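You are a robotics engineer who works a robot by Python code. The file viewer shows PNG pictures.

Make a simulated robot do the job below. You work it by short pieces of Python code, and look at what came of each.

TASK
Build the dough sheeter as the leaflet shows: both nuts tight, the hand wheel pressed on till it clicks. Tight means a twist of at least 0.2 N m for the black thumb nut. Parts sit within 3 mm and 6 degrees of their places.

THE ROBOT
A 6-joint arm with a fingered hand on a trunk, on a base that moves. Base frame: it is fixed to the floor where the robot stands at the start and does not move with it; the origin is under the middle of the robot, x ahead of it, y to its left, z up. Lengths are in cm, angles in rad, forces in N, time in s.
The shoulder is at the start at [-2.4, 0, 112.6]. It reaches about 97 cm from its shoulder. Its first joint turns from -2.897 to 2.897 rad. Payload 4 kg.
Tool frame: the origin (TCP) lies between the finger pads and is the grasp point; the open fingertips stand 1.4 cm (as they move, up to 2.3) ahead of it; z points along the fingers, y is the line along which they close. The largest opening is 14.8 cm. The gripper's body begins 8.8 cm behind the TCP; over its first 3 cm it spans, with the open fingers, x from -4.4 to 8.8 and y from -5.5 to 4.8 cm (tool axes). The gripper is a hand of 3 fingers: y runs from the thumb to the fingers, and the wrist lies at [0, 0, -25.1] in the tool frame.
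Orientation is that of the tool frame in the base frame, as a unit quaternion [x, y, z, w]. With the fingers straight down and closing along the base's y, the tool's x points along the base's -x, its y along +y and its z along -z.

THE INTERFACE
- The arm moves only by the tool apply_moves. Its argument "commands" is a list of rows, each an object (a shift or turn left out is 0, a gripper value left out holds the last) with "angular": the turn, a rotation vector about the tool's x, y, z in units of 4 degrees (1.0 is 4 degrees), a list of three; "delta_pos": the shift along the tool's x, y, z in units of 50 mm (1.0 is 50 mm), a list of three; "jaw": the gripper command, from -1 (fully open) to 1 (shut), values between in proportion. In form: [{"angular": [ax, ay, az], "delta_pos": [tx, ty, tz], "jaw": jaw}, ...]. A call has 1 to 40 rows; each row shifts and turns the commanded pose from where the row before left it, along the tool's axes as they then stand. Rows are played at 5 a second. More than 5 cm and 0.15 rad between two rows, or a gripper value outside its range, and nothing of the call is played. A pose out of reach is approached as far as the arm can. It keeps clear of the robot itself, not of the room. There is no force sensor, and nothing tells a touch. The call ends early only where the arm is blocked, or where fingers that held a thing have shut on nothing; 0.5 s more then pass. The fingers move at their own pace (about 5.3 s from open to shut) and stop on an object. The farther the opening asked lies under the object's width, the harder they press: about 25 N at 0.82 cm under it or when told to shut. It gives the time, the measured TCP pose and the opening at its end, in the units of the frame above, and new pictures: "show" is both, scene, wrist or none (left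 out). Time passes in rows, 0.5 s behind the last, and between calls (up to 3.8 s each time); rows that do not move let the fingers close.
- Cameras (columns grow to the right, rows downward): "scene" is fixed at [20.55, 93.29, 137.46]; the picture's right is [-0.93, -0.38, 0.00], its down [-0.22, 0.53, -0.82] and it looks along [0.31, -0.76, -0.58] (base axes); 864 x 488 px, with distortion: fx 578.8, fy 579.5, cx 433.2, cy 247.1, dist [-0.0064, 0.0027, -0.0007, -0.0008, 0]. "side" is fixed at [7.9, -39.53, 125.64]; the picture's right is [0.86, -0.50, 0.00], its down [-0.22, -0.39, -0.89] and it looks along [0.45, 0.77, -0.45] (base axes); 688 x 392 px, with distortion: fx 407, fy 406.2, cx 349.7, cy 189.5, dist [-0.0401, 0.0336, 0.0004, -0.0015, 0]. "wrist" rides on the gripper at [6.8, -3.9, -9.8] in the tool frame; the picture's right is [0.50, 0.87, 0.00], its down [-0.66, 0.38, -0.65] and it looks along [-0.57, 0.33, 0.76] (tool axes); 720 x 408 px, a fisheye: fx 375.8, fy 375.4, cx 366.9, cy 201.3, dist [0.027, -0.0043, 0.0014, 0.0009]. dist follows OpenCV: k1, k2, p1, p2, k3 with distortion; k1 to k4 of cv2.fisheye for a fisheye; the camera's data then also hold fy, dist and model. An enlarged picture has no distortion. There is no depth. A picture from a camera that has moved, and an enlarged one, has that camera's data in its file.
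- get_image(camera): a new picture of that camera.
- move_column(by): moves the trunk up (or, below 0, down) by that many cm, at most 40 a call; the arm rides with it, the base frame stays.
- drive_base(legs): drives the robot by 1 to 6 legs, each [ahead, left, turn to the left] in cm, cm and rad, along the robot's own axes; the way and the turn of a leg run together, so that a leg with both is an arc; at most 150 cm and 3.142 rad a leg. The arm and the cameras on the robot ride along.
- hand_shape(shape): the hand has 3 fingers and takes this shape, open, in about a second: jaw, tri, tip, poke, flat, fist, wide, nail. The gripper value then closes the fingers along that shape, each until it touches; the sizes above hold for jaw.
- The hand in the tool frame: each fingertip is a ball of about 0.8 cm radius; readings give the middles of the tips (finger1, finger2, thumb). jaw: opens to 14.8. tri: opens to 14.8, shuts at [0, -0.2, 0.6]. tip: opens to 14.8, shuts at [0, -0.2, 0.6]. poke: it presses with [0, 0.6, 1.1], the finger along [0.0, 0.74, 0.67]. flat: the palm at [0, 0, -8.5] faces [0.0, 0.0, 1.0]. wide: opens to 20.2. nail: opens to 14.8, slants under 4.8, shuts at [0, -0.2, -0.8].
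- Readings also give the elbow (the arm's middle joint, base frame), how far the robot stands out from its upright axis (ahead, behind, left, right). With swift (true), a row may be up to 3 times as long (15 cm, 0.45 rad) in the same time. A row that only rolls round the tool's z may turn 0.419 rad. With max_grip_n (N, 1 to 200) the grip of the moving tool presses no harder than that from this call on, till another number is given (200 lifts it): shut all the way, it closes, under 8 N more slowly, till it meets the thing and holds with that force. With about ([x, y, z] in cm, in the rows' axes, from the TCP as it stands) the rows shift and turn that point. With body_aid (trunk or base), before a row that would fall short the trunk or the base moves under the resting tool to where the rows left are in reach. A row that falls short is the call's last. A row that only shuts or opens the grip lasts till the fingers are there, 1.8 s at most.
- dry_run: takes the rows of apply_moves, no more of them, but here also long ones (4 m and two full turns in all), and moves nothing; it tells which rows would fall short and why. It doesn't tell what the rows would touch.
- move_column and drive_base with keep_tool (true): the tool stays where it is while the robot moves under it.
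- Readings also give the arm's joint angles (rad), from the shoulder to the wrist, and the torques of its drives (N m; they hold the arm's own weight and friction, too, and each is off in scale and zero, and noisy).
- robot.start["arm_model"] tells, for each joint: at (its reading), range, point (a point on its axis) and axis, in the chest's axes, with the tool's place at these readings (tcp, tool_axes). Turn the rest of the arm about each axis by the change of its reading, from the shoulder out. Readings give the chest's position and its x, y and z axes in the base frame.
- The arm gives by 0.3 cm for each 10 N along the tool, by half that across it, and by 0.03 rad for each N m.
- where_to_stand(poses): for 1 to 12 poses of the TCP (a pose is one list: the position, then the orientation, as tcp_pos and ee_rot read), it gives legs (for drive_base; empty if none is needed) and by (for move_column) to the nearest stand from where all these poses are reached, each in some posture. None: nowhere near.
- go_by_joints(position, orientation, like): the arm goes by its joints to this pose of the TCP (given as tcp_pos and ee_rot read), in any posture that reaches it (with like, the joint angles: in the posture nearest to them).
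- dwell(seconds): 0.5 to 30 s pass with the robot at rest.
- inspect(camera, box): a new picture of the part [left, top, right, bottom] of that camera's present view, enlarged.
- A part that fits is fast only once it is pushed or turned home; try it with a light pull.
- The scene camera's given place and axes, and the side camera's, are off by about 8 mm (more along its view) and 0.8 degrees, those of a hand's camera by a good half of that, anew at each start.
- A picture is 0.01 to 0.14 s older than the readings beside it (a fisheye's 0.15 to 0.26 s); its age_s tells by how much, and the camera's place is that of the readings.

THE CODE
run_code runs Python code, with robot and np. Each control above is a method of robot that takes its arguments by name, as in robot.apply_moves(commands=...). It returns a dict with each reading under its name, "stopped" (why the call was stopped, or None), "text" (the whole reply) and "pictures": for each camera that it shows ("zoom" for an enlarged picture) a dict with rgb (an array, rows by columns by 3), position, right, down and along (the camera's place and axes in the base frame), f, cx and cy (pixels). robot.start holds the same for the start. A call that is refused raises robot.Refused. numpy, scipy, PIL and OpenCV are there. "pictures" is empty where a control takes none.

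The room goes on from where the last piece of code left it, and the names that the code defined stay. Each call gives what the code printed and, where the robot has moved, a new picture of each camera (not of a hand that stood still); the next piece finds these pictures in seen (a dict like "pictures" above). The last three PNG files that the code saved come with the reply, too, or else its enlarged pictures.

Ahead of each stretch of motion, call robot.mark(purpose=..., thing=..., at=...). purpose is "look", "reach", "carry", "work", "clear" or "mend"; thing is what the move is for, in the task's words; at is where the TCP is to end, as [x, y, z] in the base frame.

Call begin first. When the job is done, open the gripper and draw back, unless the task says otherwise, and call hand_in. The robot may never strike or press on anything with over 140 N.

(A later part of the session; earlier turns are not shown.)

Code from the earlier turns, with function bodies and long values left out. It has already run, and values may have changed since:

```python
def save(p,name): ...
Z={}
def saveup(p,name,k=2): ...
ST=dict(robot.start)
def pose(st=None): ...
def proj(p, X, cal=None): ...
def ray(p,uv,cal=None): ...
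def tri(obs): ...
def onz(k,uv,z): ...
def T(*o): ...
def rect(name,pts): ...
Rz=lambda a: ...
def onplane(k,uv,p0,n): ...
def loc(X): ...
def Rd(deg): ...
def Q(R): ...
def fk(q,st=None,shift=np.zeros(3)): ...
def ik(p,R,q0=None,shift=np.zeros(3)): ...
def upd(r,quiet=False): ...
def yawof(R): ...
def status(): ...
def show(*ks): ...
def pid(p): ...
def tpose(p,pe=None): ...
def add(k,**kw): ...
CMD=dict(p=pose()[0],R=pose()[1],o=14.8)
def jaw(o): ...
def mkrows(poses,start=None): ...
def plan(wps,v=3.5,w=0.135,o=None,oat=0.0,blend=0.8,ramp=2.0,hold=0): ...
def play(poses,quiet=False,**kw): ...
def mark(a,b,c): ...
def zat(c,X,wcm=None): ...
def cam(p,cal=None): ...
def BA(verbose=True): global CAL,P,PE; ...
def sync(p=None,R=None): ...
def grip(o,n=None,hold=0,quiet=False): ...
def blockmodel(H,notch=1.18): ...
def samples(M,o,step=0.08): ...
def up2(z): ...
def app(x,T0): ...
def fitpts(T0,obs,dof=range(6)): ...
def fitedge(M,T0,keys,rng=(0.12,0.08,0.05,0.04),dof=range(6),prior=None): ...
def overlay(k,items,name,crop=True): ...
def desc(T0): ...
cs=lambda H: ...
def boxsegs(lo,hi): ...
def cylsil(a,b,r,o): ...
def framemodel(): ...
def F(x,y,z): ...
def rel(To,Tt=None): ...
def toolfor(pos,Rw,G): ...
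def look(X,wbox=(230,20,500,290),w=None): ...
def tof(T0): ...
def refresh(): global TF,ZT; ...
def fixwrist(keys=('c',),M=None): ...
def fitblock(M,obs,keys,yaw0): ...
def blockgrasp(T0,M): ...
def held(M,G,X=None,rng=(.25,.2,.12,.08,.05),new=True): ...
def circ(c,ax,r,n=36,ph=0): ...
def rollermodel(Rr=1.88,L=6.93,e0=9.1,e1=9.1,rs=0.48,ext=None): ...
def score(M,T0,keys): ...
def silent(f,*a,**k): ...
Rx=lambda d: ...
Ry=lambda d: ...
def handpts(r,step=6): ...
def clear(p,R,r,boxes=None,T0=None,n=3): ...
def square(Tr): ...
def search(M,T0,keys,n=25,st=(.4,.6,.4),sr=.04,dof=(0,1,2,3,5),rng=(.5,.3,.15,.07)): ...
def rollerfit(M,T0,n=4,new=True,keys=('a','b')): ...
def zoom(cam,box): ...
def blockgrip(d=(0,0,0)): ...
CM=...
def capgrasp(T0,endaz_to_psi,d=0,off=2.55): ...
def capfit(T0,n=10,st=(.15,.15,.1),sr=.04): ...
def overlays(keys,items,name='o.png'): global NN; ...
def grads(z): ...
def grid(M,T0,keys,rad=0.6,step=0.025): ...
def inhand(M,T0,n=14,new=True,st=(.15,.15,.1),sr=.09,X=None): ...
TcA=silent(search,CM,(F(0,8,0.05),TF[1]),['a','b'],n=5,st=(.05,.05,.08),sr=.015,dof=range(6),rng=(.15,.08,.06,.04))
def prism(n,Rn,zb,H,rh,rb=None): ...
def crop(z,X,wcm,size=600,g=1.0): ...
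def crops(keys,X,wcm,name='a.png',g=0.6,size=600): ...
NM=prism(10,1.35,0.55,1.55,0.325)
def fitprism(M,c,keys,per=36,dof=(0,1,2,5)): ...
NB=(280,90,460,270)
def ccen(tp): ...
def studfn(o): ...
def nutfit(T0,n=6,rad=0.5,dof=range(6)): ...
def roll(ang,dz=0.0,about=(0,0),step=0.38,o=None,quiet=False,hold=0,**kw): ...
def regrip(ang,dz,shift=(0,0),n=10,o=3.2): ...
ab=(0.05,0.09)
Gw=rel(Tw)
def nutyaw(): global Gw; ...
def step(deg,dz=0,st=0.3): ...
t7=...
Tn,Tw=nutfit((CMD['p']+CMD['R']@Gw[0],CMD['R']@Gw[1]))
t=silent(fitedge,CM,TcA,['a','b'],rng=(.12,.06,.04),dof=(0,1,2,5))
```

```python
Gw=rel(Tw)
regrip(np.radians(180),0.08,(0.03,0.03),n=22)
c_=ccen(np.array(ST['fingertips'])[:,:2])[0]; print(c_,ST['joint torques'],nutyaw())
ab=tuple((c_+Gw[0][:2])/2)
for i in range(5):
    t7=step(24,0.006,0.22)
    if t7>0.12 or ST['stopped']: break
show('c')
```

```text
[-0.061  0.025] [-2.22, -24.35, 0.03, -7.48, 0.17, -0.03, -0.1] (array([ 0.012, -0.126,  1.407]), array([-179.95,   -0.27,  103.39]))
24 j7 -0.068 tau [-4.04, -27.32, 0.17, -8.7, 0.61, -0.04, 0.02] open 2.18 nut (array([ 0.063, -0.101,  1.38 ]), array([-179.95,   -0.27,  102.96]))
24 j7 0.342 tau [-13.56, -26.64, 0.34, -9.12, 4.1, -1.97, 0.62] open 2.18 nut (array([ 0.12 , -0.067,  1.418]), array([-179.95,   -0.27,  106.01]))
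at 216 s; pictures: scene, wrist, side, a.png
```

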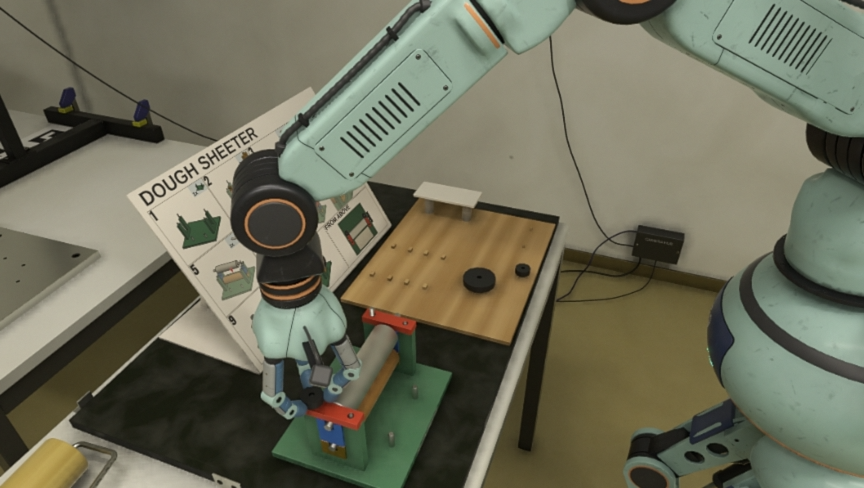

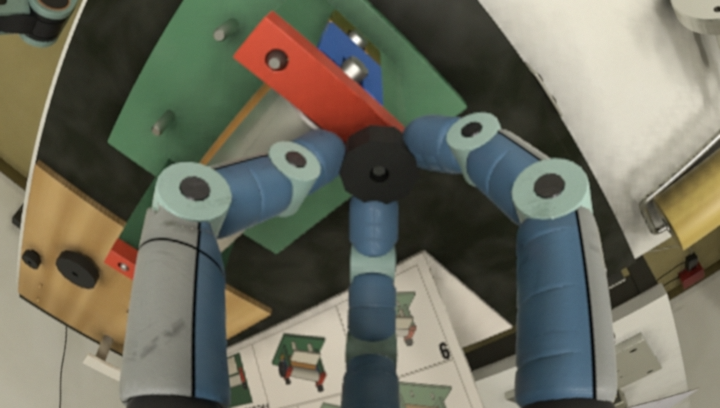

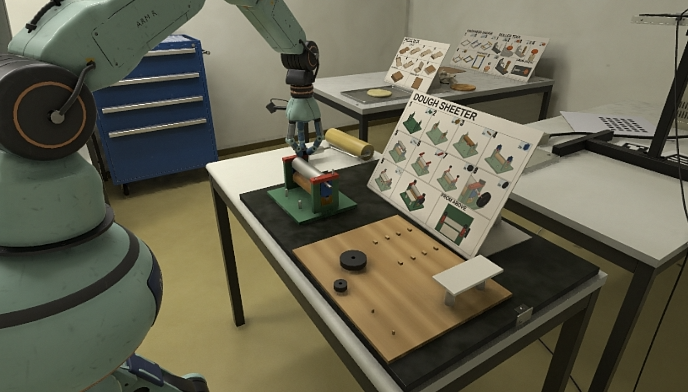

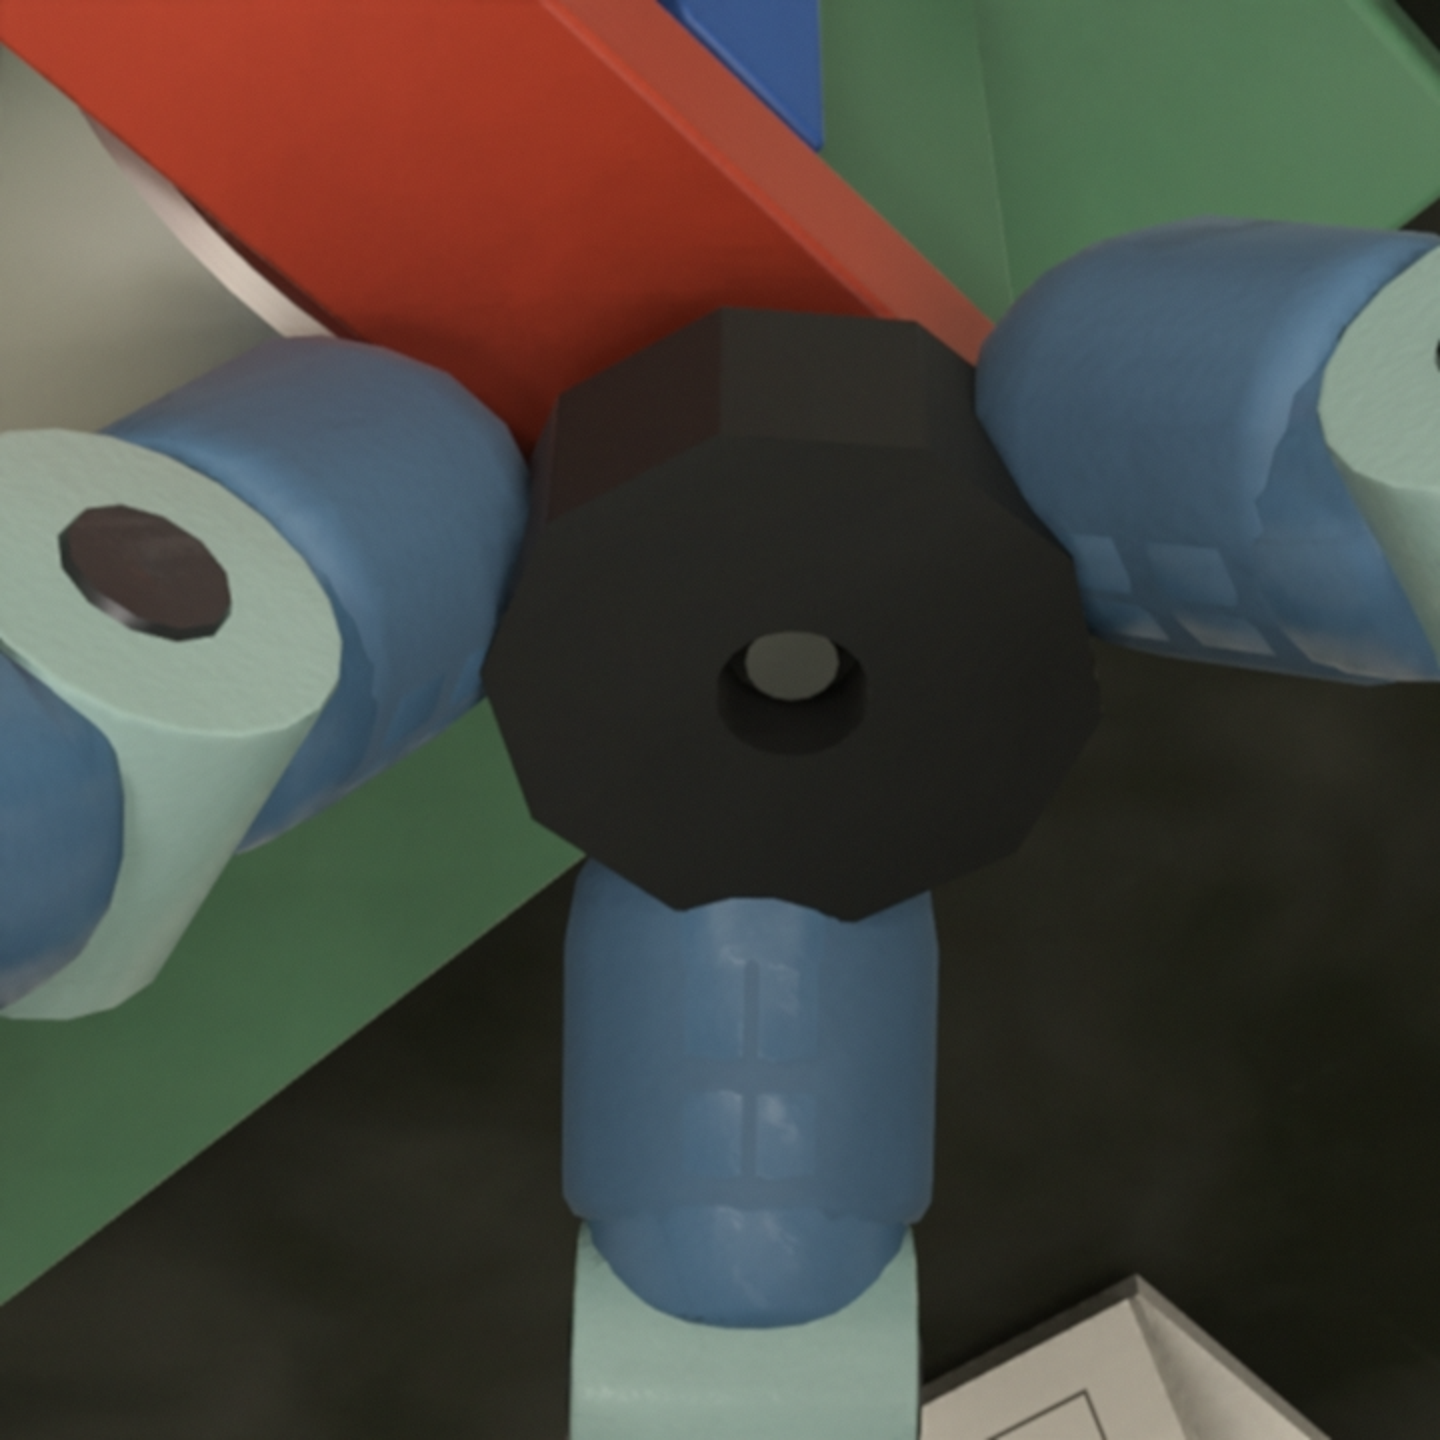

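```python
status()
Tn,Tw=nutfit((CMD['p']+CMD['R']@Gw[0],CMD['R']@Gw[1]))
t=silent(fitedge,CM,TcA,['a','b'],rng=(.2,.12,.06,.04),dof=(0,1,2,5)); print('cap',desc(tof(t)),desc(tof(TcA)))
crops(['a','b'],F(1.4,7.7,1.5),6,'b.png',size=800)
```

```text
t 216.3 stopped None tcp [50.08 56.93 85.67] yaw -73.32 zaxis [-0.004 -0.015 -1.   ] open 2.18 
 tips [[2.0, 1.06, 0.59], [-0.97, 0.56, 0.32], [0.07, -1.71, 0.58]] 
 q [-0.572, 0.876, 0.0, 1.281, -0.108, 0.888, 0.342] tau [-13.56, -26.64, 0.34, -9.12, 4.1, -1.97, 0.62] chest [-5.29, 23.81, 113.08]
wrist frame (array([2.39 , 8.819, 1.171]), array([ 0.06, -0.46,  2.69])) hand (array([ 0.746, -0.083,  1.449]), array([-179.94,    0.46,  100.19]))
fixed frame (array([2.131, 8.352, 1.475]), array([ 1.51,  1.17, -1.29])) hand (array([ 0.348, -0.44 ,  1.146]), array([-178.49,   -1.17,  104.17]))
cap (array([-0.007,  8.033, -0.007]), array([ 0.25, -0.07, -0.07])) (array([ 0.013,  7.935, -0.017]), array([ 0.25, -0.07, -1.31]))
at 216 s; pictures: a.png, b.png
```

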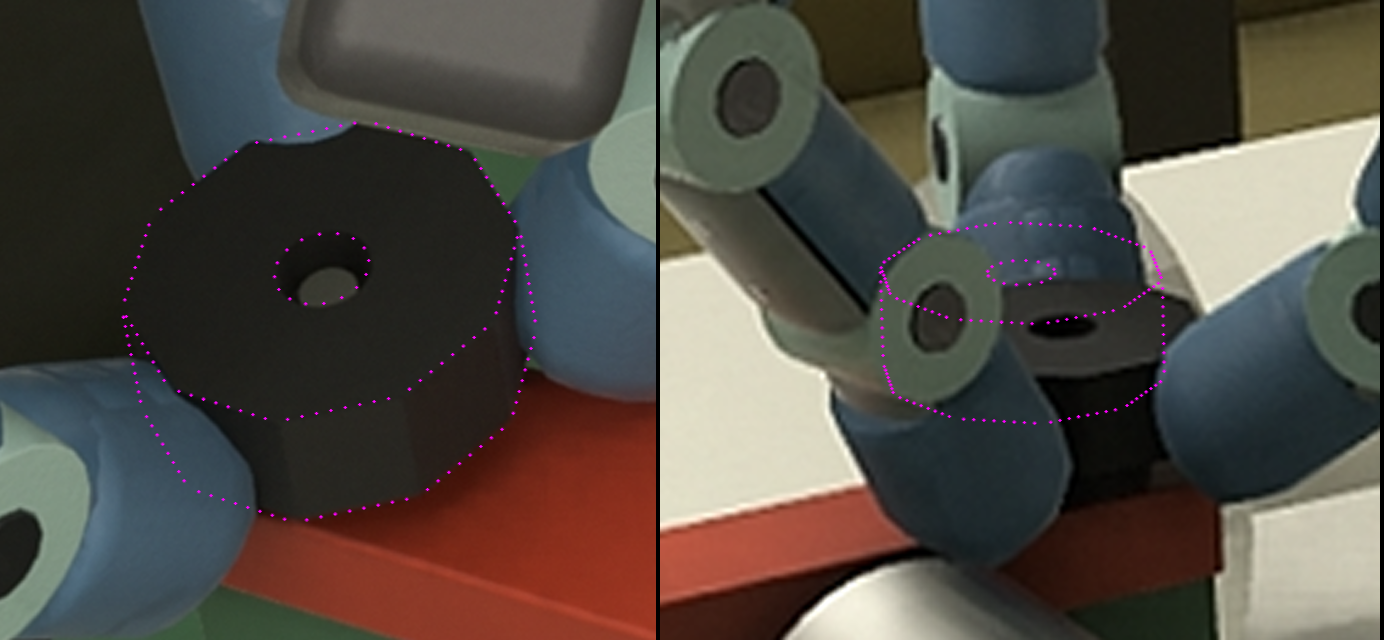

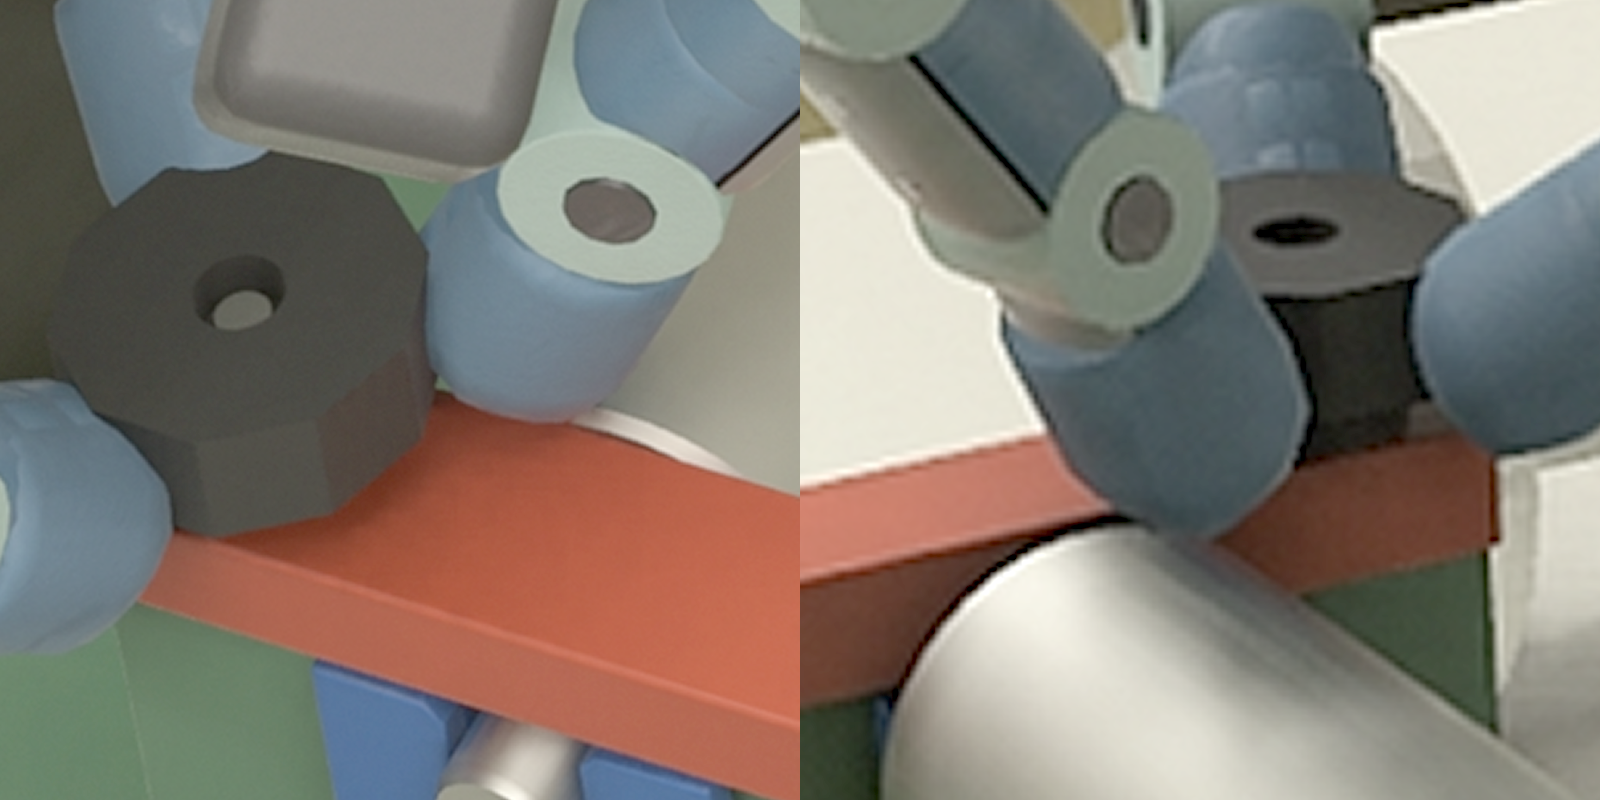

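```python
mark('mend','black thumb nut',CMD['p']+[0,0,0.25])
roll(np.radians(-18),dz=-0.27,step=0.2,o=3.0,hold=2)
Tn,Tw=nutfit((F(2.4,7.96,1.0)+[0.2,0.1,0.15],Tw[1]),rad=0.4)
t=silent(fitedge,CM,TcA,['a','b'],rng=(.2,.12,.06,.04),dof=(0,1,2,5)); print('cap',desc(tof(t)),desc(tof(TcA)))
```

```text
t 217.6 stopped None tcp [49.84 57.56 86.06] yaw -56.46 zaxis [-0.001 -0.002 -1.   ] open 2.83 
 tips [[2.21, 1.19, 0.71], [-1.56, 0.64, 0.35], [0.0, -2.17, 0.65]] 
 q [-0.578, 0.869, 0.0, 1.286, -0.094, 0.88, 0.045] tau [-4.13, -24.06, -0.04, -7.33, 0.72, -0.25, -0.08] chest [-5.41, 23.94, 113.0]
 err [-0.15  -0.18  -0.089] [-0.101  0.054  0.038]
wrist frame (array([2.502, 8.167, 1.099]), array([ 0.28, -0.74, 23.1 ])) hand (array([ 0.117, -0.087,  1.792]), array([-179.72,    0.74,   97.78]))
fixed frame (array([2.414, 7.97 , 0.981]), array([ 0.11, -0.25, 17.2 ])) hand (array([-0.006, -0.263,  1.909]), array([-179.89,    0.25,  103.68]))
cap (array([-0.017,  8.017, -0.019]), array([ 0.25, -0.07,  0.01])) (array([ 0.013,  7.935, -0.017]), array([ 0.25, -0.07, -1.31]))
at 218 s; pictures: scene, wrist, side, a.png, b.png
```

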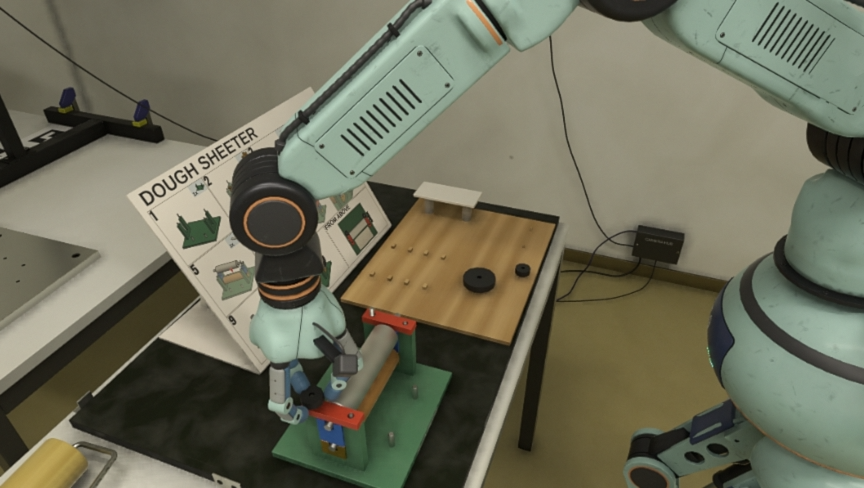

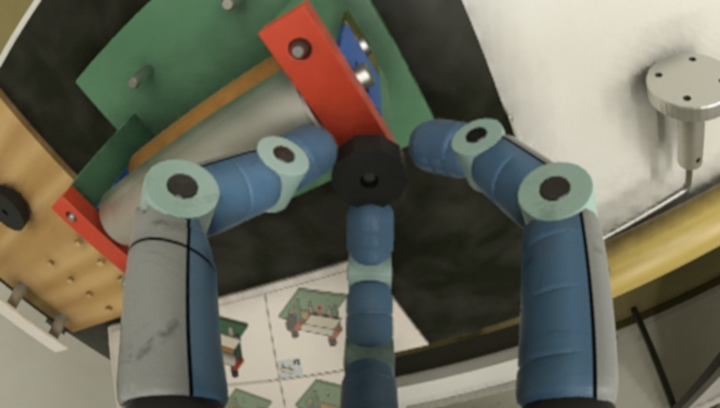

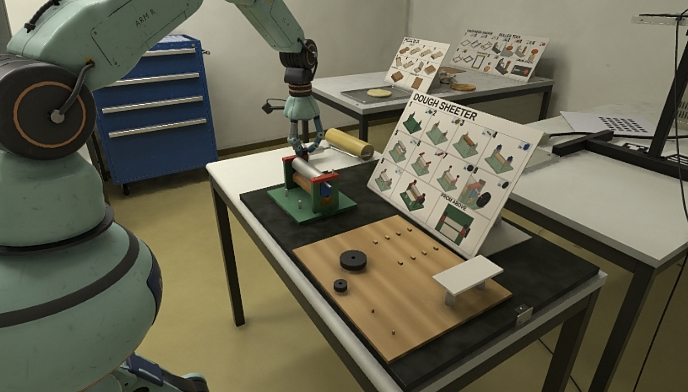

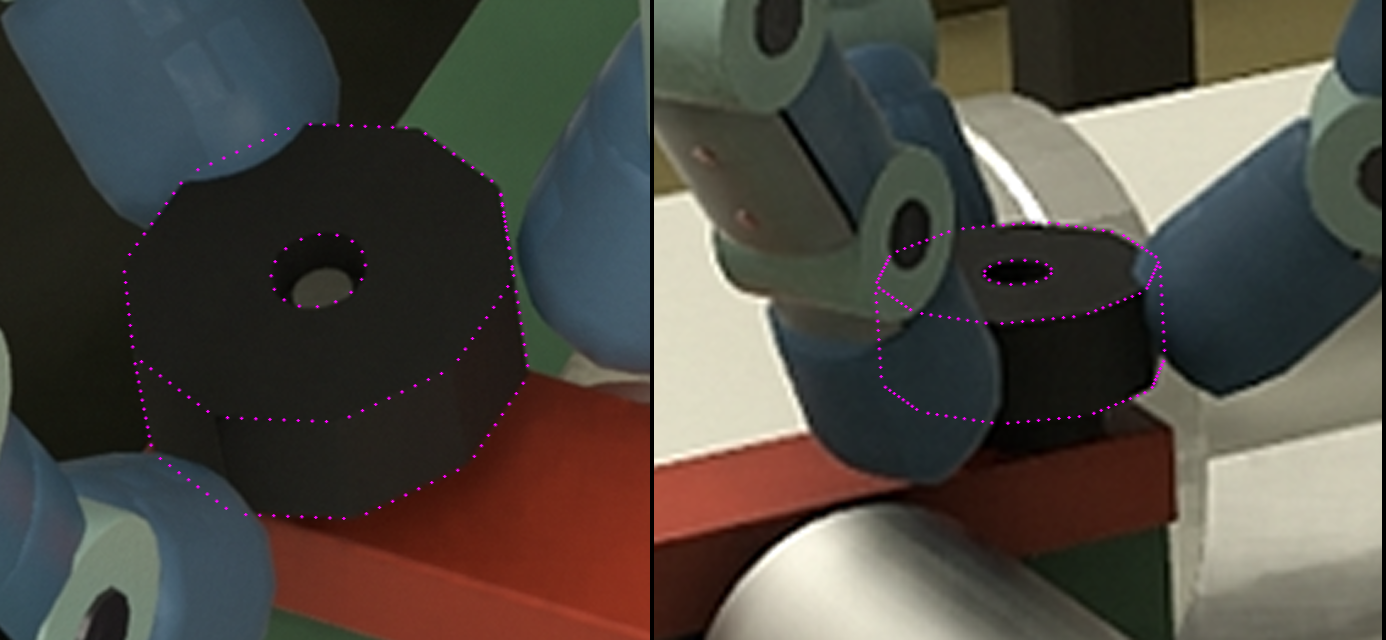

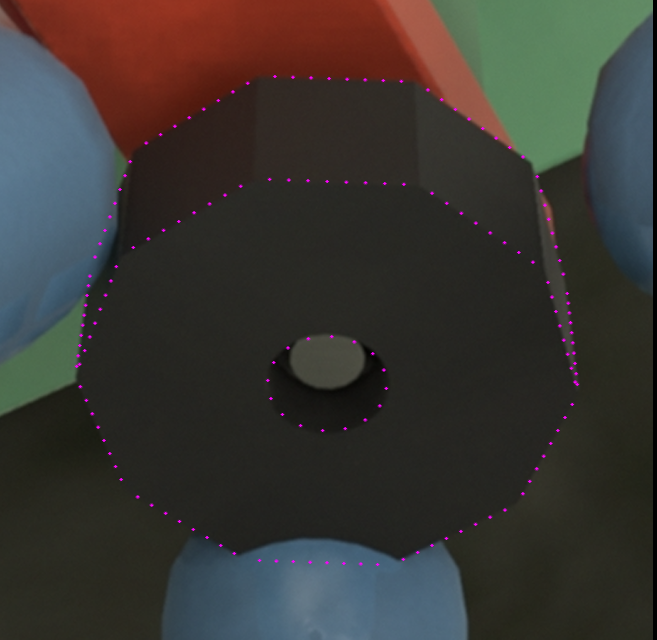

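```python
play([(CMD['p']+[0,0,-0.07],CMD['R'],3.4),(CMD['p']+[0,0,-0.07],CMD['R'],None)])
mark('work','black thumb nut',CMD['p'])
grip(0,16,hold=1)
Gw=rel((F(2.4,7.96,1.0)+[0.2,0.1,0.15],Tn[1])); print(nutyaw(),ccen(np.array(ST['fingertips'])[:,:2]))
Z['b']=zat('side',F(2,7.9,1.5)); Z['a']=zat('scene',F(2,7.9,1.5)); crops(['a','b'],F(1.9,7.7,1.5),6,'b.png',size=800)
```

```text
t 219.7 stopped None tcp [49.87 57.59 85.98] yaw -56.31 zaxis [-0.001 -0.002 -1.   ] open 3.47 
 tips [[2.15, 1.19, 0.59], [-2.19, 1.41, 0.55], [-0.03, -2.45, 0.62]] 
 q [-0.578, 0.871, 0.0, 1.288, -0.094, 0.876, 0.045] tau [-1.76, -23.6, 0.13, -6.78, -0.01, 0.02, -0.01] chest [-5.43, 23.97, 113.0]
 rows 2 err [-0.12  -0.15  -0.099] [-0.101  0.054  0.193]
t 221.1 stopped None tcp [49.83 57.6  85.97] yaw -56.31 zaxis [-0.001 -0.002 -1.   ] open 2.18 
 tips [[1.57, 0.92, 0.64], [-1.56, 0.86, 0.57], [0.0, -1.81, 0.61]] 
 q [-0.578, 0.873, 0.0, 1.288, -0.094, 0.876, 0.045] tau [-1.36, -24.08, -0.18, -7.68, -0.13, -0.07, -0.09] chest [-5.44, 23.98, 113.0]
(array([-0.029, -0.029,  1.533]), array([-179.89,    0.25,   89.84])) (array([ 0.022, -0.006]), np.float64(1.8038267933709662))
at 221 s; pictures: scene, wrist, side, b.png
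```

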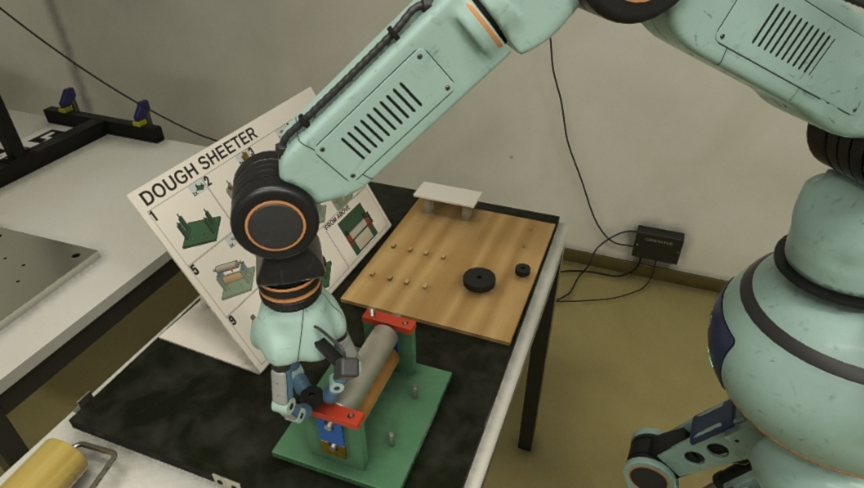

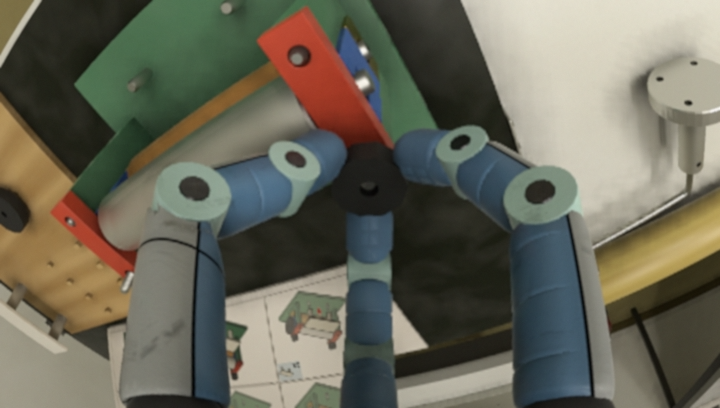

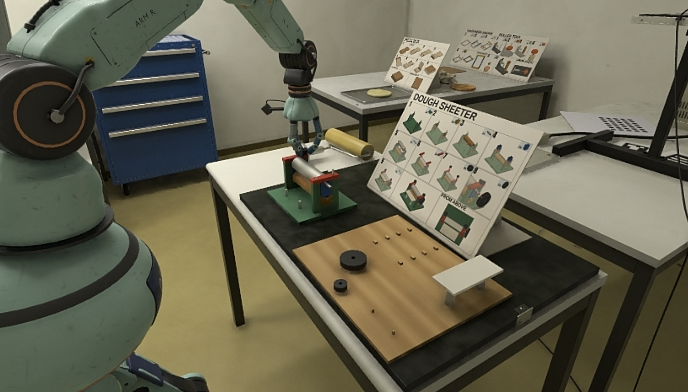

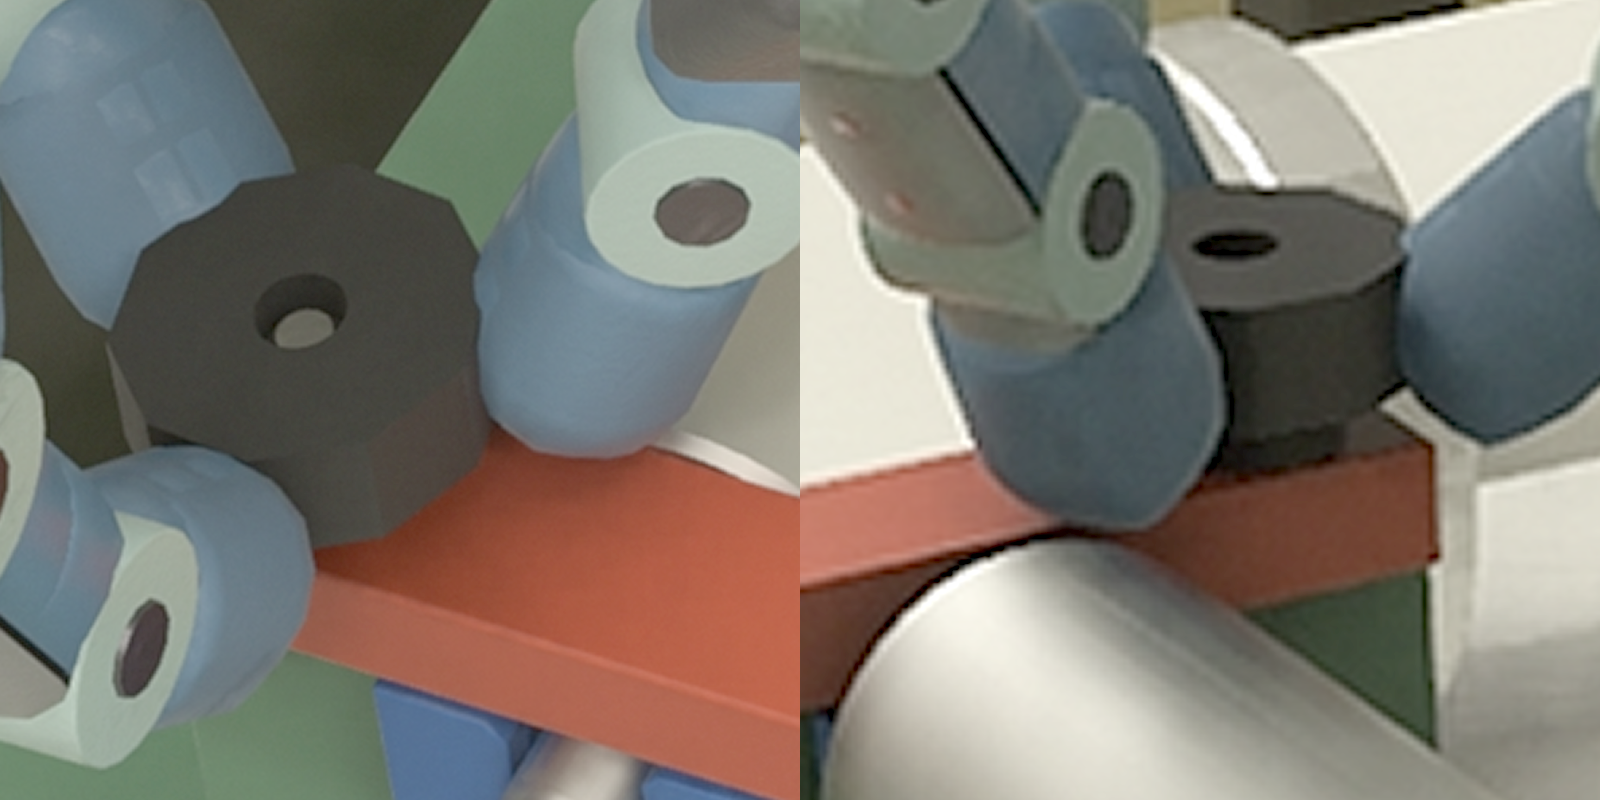

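```python
ab=(0,0)
for i in range(7):
    t7=step(20,-0.04 if i==0 else 0,0.18)
    if t7>0.12 or ST['stopped'] or abs(ST['joint torques'][0]+1.7)>5: break
status()
Z['b']=zat('side',F(2,7.9,1.5)); Z['a']=zat('scene',F(2,7.9,1.5)); crops(['a','b'],F(1.9,7.7,1.5),6,'b.png',size=800)
```

```text
20 j7 0.393 tau [-1.36, -25.53, -0.09, -8.59, -0.02, -0.52, -0.11] open 2.12 nut (array([-0.04 , -0.055,  1.566]), array([-179.89,    0.25,   87.85]))
20 j7 0.745 tau [-1.71, -26.52, 0.09, -9.05, 0.0, -0.74, -0.06] open 2.2 nut (array([-0.09 , -0.073,  1.563]), array([-179.89,    0.25,   88.86]))
20 j7 1.091 tau [-1.17, -26.57, -0.02, -8.6, -0.28, -0.61, -0.02] open 2.16 nut (array([-0.099, -0.022,  1.575]), array([-179.89,    0.25,   88.98]))
20 j7 1.443 tau [0.02, -27.3, 0.04, -8.18, -0.61, 0.04, -0.04] open 2.09 nut (array([-0.107, -0.008,  1.594]), array([-179.89,    0.25,   88.94]))
20 j7 1.791 tau [-0.22, -28.04, 0.34, -8.36, -0.52, -0.18, -0.03] open 2.13 nut (array([-0.115,  0.008,  1.591]), array([-179.89,    0.25,   53.75]))
20 j7 2.136 tau [-0.24, -27.44, -0.17, -8.23, -0.49, 0.01, -0.06] open 2.13 nut (array([-0.116,  0.016,  1.59 ]), array([-179.89,    0.25,   54.02]))
20 j7 2.489 tau [0.29, -27.62, -0.2, -8.22, -0.52, 0.13, -0.03] open 2.15 nut (array([-0.116,  0.037,  1.578]), array([-179.89,    0.25,   53.33]))
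t 227.0 stopped None tcp [49.83 57.73 85.75] yaw 163.45 zaxis [-0.005 -0.003 -1.   ] open 2.15 
 tips [[1.46, 0.97, 0.65], [-1.61, 1.04, 0.53], [0.04, -1.7, 0.5]] 
 q [-0.576, 0.874, 0.0, 1.281, -0.093, 0.881, 2.489] tau [0.29, -27.62, -0.2, -8.22, -0.52, 0.13, -0.03] chest [-5.33, 24.06, 113.03]
at 227 s; pictures: scene, wrist, side, b.png
```

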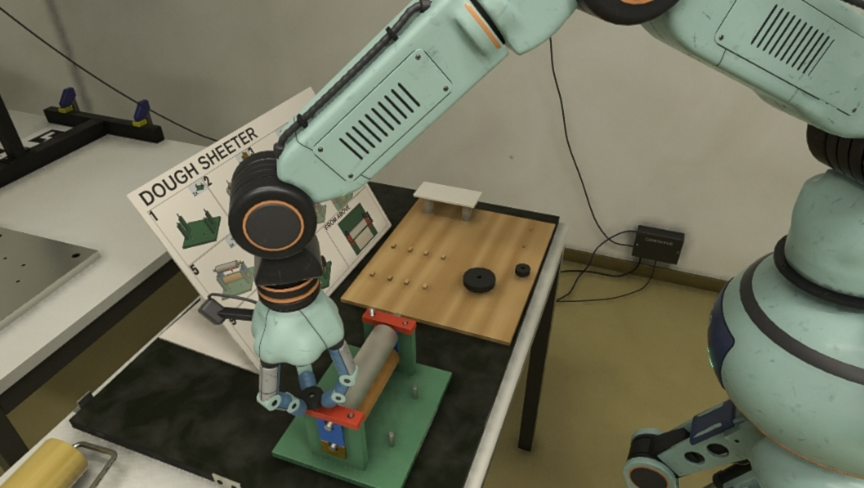

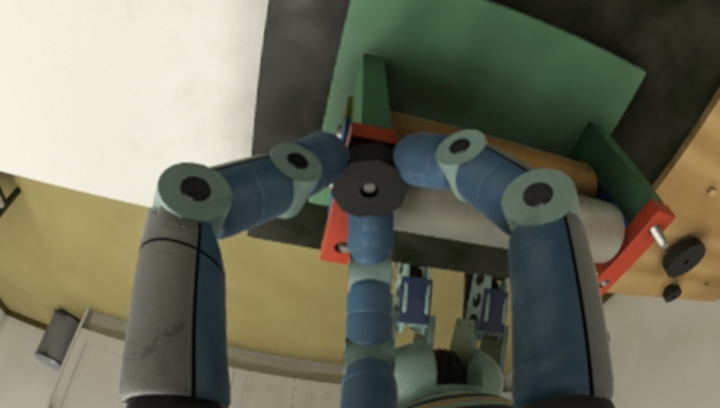

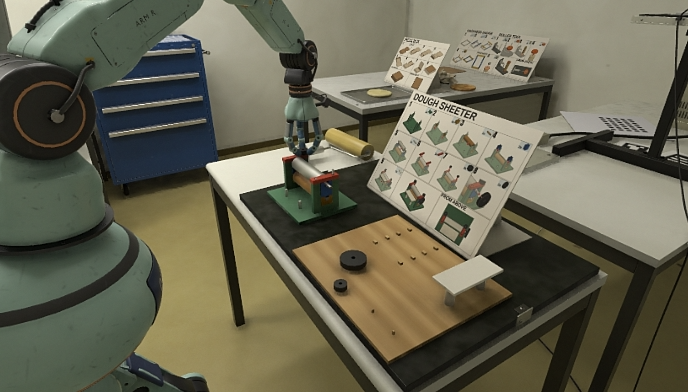

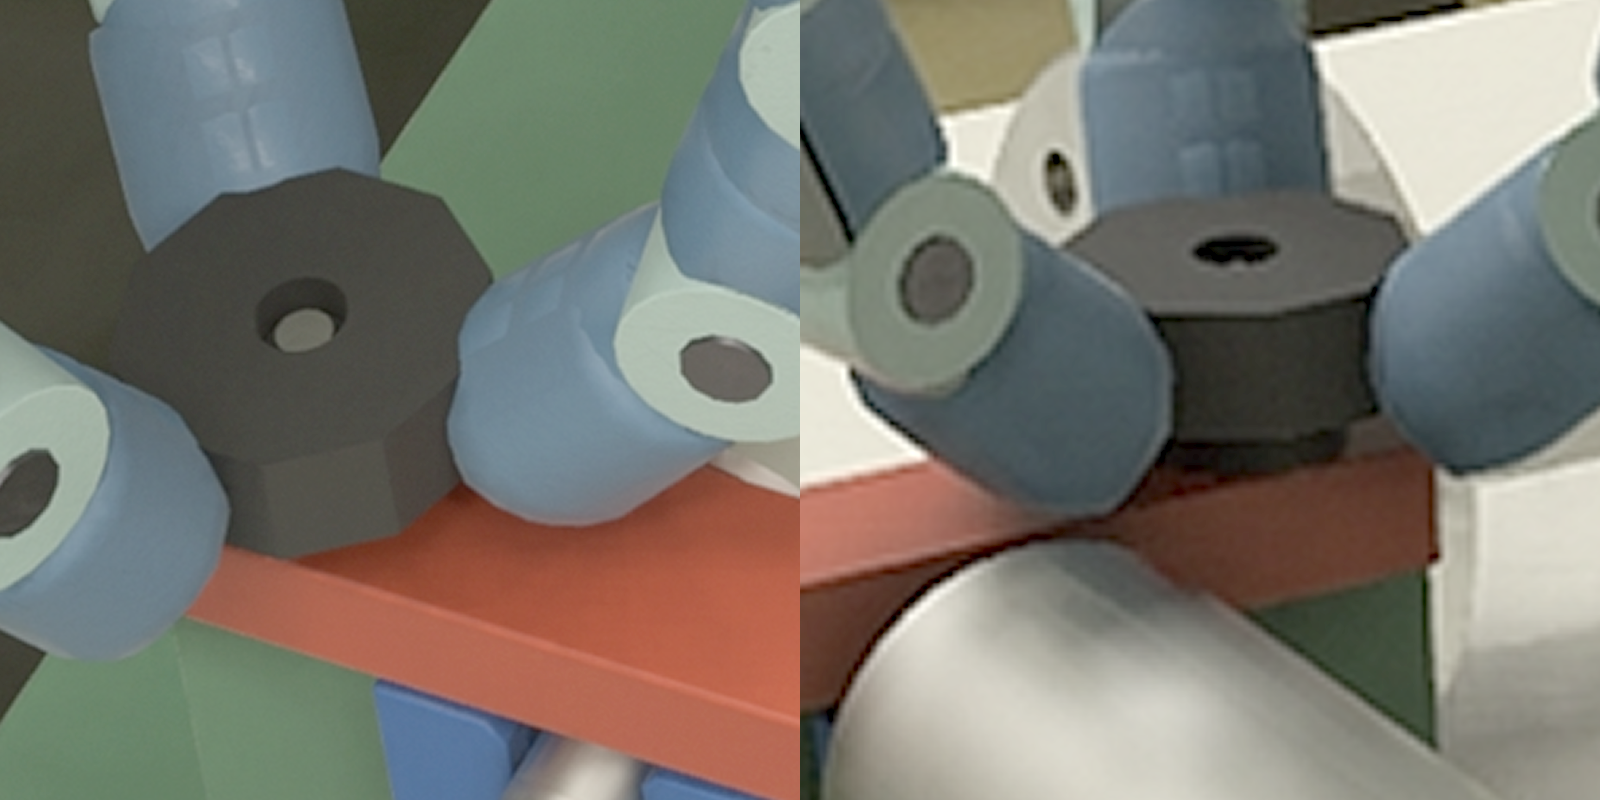

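```python
Tn,Tw=nutfit((CMD['p']+CMD['R']@Gw[0],CMD['R']@Gw[1]),rad=0.4)
Gw=rel(Tw)
regrip(np.radians(216),0.0,(-0.06,0.02),n=16,o=3.3)
c_=ccen(np.array(ST['fingertips'])[:,:2])[0]; print(c_,ST['joint torques'],nutyaw())
ab=tuple((c_+Gw[0][:2])/2)
if Gw[0][2]>1.5:
  for i in range(8):
    t7=step(24,0,0.22)
    if t7>0.1 or ST['stopped'] or abs(ST['joint torques'][0]+1.7)>5: break
status()
Z['b']=zat('side',F(2,7.9,1.5)); Z['a']=zat('scene',F(2,7.9,1.5)); crops(['a','b'],F(1.9,7.7,1.5),6,'b.png',size=800)
```

```text
wrist frame (array([2.527, 8.117, 1.29 ]), array([  0.37,  -0.23, -72.52])) hand (array([-0.106,  0.03 ,  1.571]), array([-179.63,    0.23,   53.4 ]))
fixed frame (array([2.4  , 7.968, 0.944]), array([ -0.41,   0.37, -71.64])) hand (array([-0.178,  0.212,  1.917]), array([179.59,  -0.37,  52.52]))
[0.024 0.01 ] [-1.89, -26.62, 0.05, -7.95, -0.05, -0.01, -0.07] (array([ 0.016, -0.019,  1.697]), array([-179.63,    0.23,   53.53]))
24 j7 -0.864 tau [-1.83, -25.27, 0.14, -6.96, 0.08, 0.57, -0.03] open 2.18 nut (array([ 0.084, -0.013,  1.696]), array([-179.63,    0.23,   47.39]))
24 j7 -0.449 tau [-1.62, -24.97, 0.05, -6.68, 0.06, 0.63, 0.09] open 2.16 nut (array([ 0.093, -0.035,  1.684]), array([-179.63,    0.23,   45.41]))
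24 j7 -0.033 tau [-2.37, -24.52, -0.21, -7.31, 0.43, 0.32, 0.13] open 2.15 nut (array([ 0.114, -0.049,  1.69 ]), array([-179.63,    0.23,   41.73]))
t 235.3 stopped None tcp [49.91 57.52 85.99] yaw -52.21 zaxis [-0.004 -0.003 -1.   ] open 2.15 
 tips [[1.74, 0.68, 0.48], [-1.29, 1.09, 0.55], [0.05, -1.81, 0.54]] 
 q [-0.576, 0.871, 0.0, 1.285, -0.091, 0.881, -0.033] tau [-2.37, -24.52, -0.21, -7.31, 0.43, 0.32, 0.13] chest [-5.39, 23.96, 112.95]
at 235 s; pictures: scene, wrist, side, a.png, b.png
```

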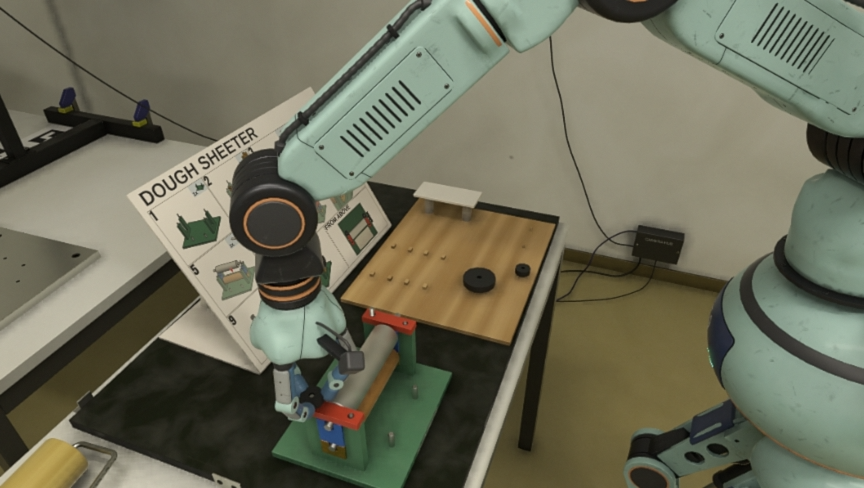

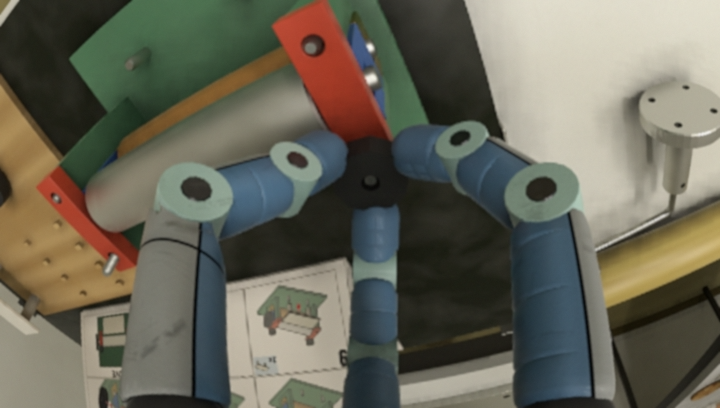

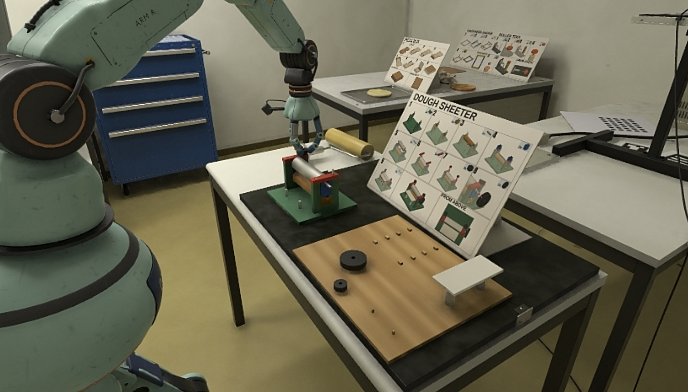

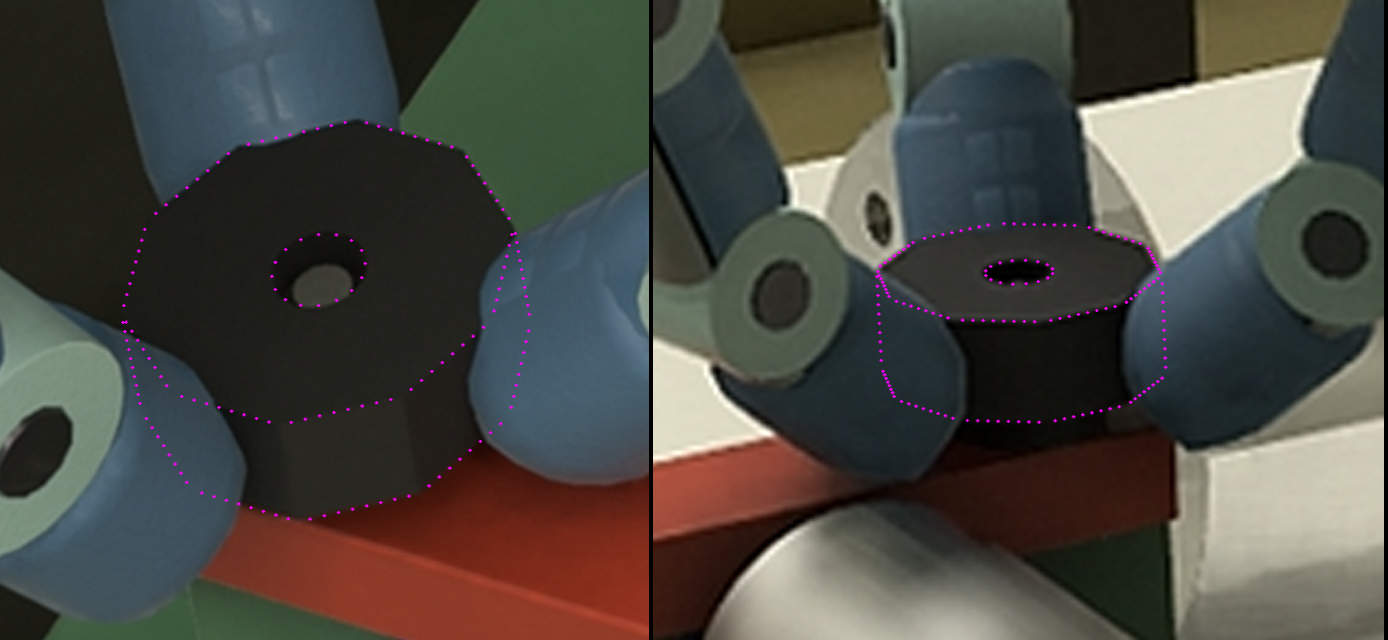

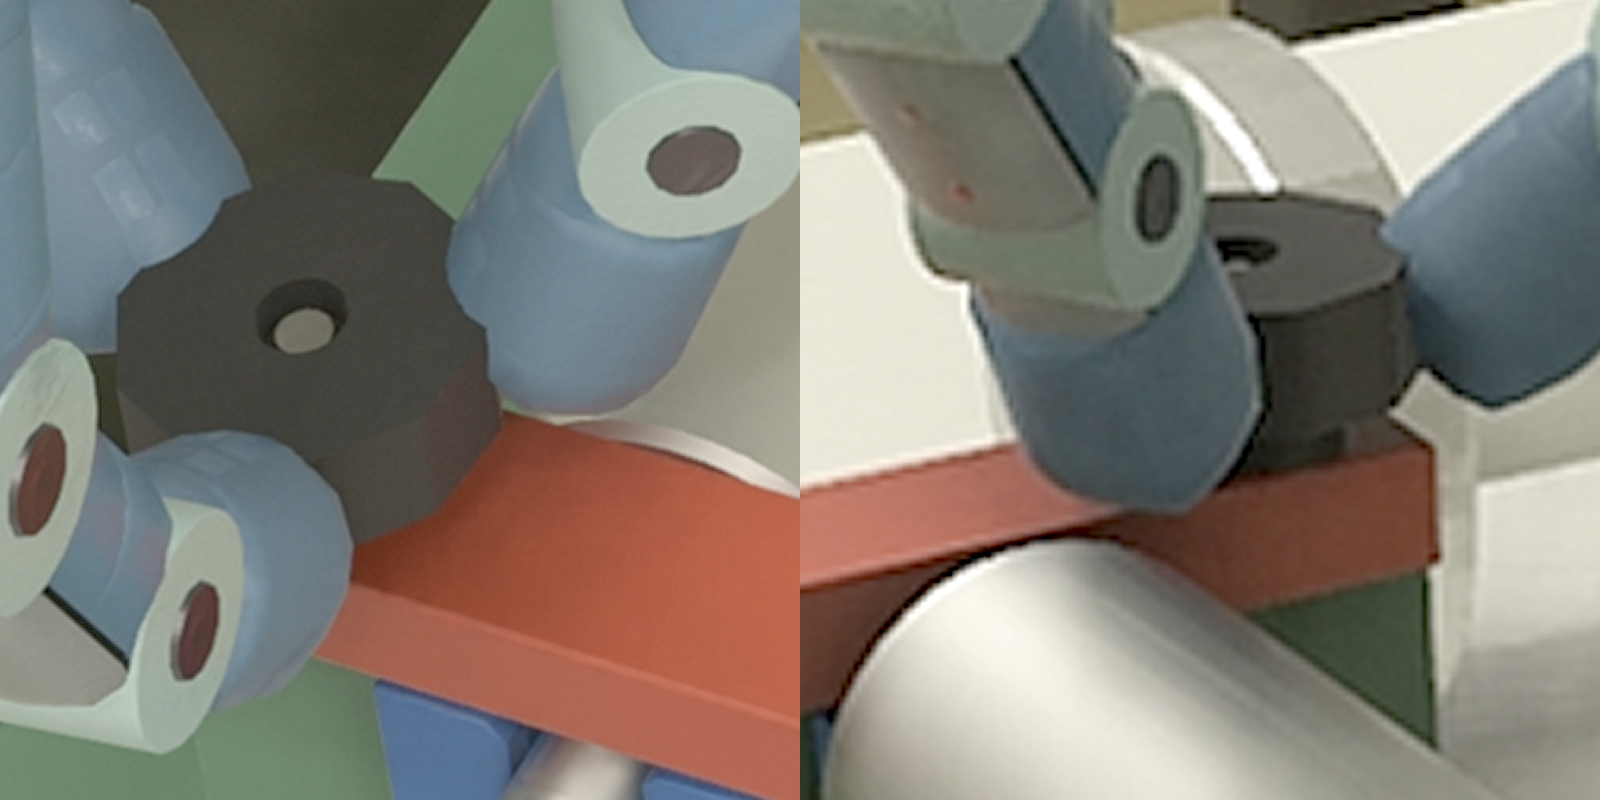

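```python
for i in range(4):
    t7=step(24,0,0.22)
    if t7>0.29 or ST['stopped'] or abs(ST['joint torques'][0]+1.7)>6: break
status()
Z['b']=zat('side',F(2,7.9,1.5)); Z['a']=zat('scene',F(2,7.9,1.5)); crops(['a','b'],F(1.9,7.7,1.5),6,'b.png',size=800)
r=robot.get_image(camera='wrist'); print([k for k in r], r.get('joint torques'))
```

```text
24 j7 0.382 tau [-3.57, -26.36, 0.0, -8.61, 0.89, -0.84, 0.29] open 2.25 nut (array([0.201, 0.019, 1.69 ]), array([-179.63,    0.23,   31.27]))
24 j7 0.801 tau [0.42, -24.41, 0.09, -8.53, -0.46, -0.71, 0.23] open 2.04 nut (array([0.055, 0.117, 1.747]), array([-179.63,    0.23,   50.35]))
24 j7 1.218 tau [1.59, -24.29, -0.05, -7.66, -0.43, -0.18, 0.46] open 2.01 nut (array([0.009, 0.175, 1.762]), array([-179.63,    0.23,   67.49]))
t 238.0 stopped None tcp [49.58 57.67 86.08] yaw -123.69 zaxis [-0.007 -0.004 -1.   ] open 2.01 
 tips [[1.81, 0.09, 0.55], [-1.41, 1.23, 0.52], [-0.04, -1.54, 0.5]] 
 q [-0.579, 0.871, 0.0, 1.286, -0.093, 0.885, 1.218] tau [1.59, -24.29, -0.05, -7.66, -0.43, -0.18, 0.46] chest [-5.45, 24.0, 112.95]
['stopped', 'text', 'taken', 'pictures'] None
at 238 s; pictures: scene, wrist, side, b.png
```

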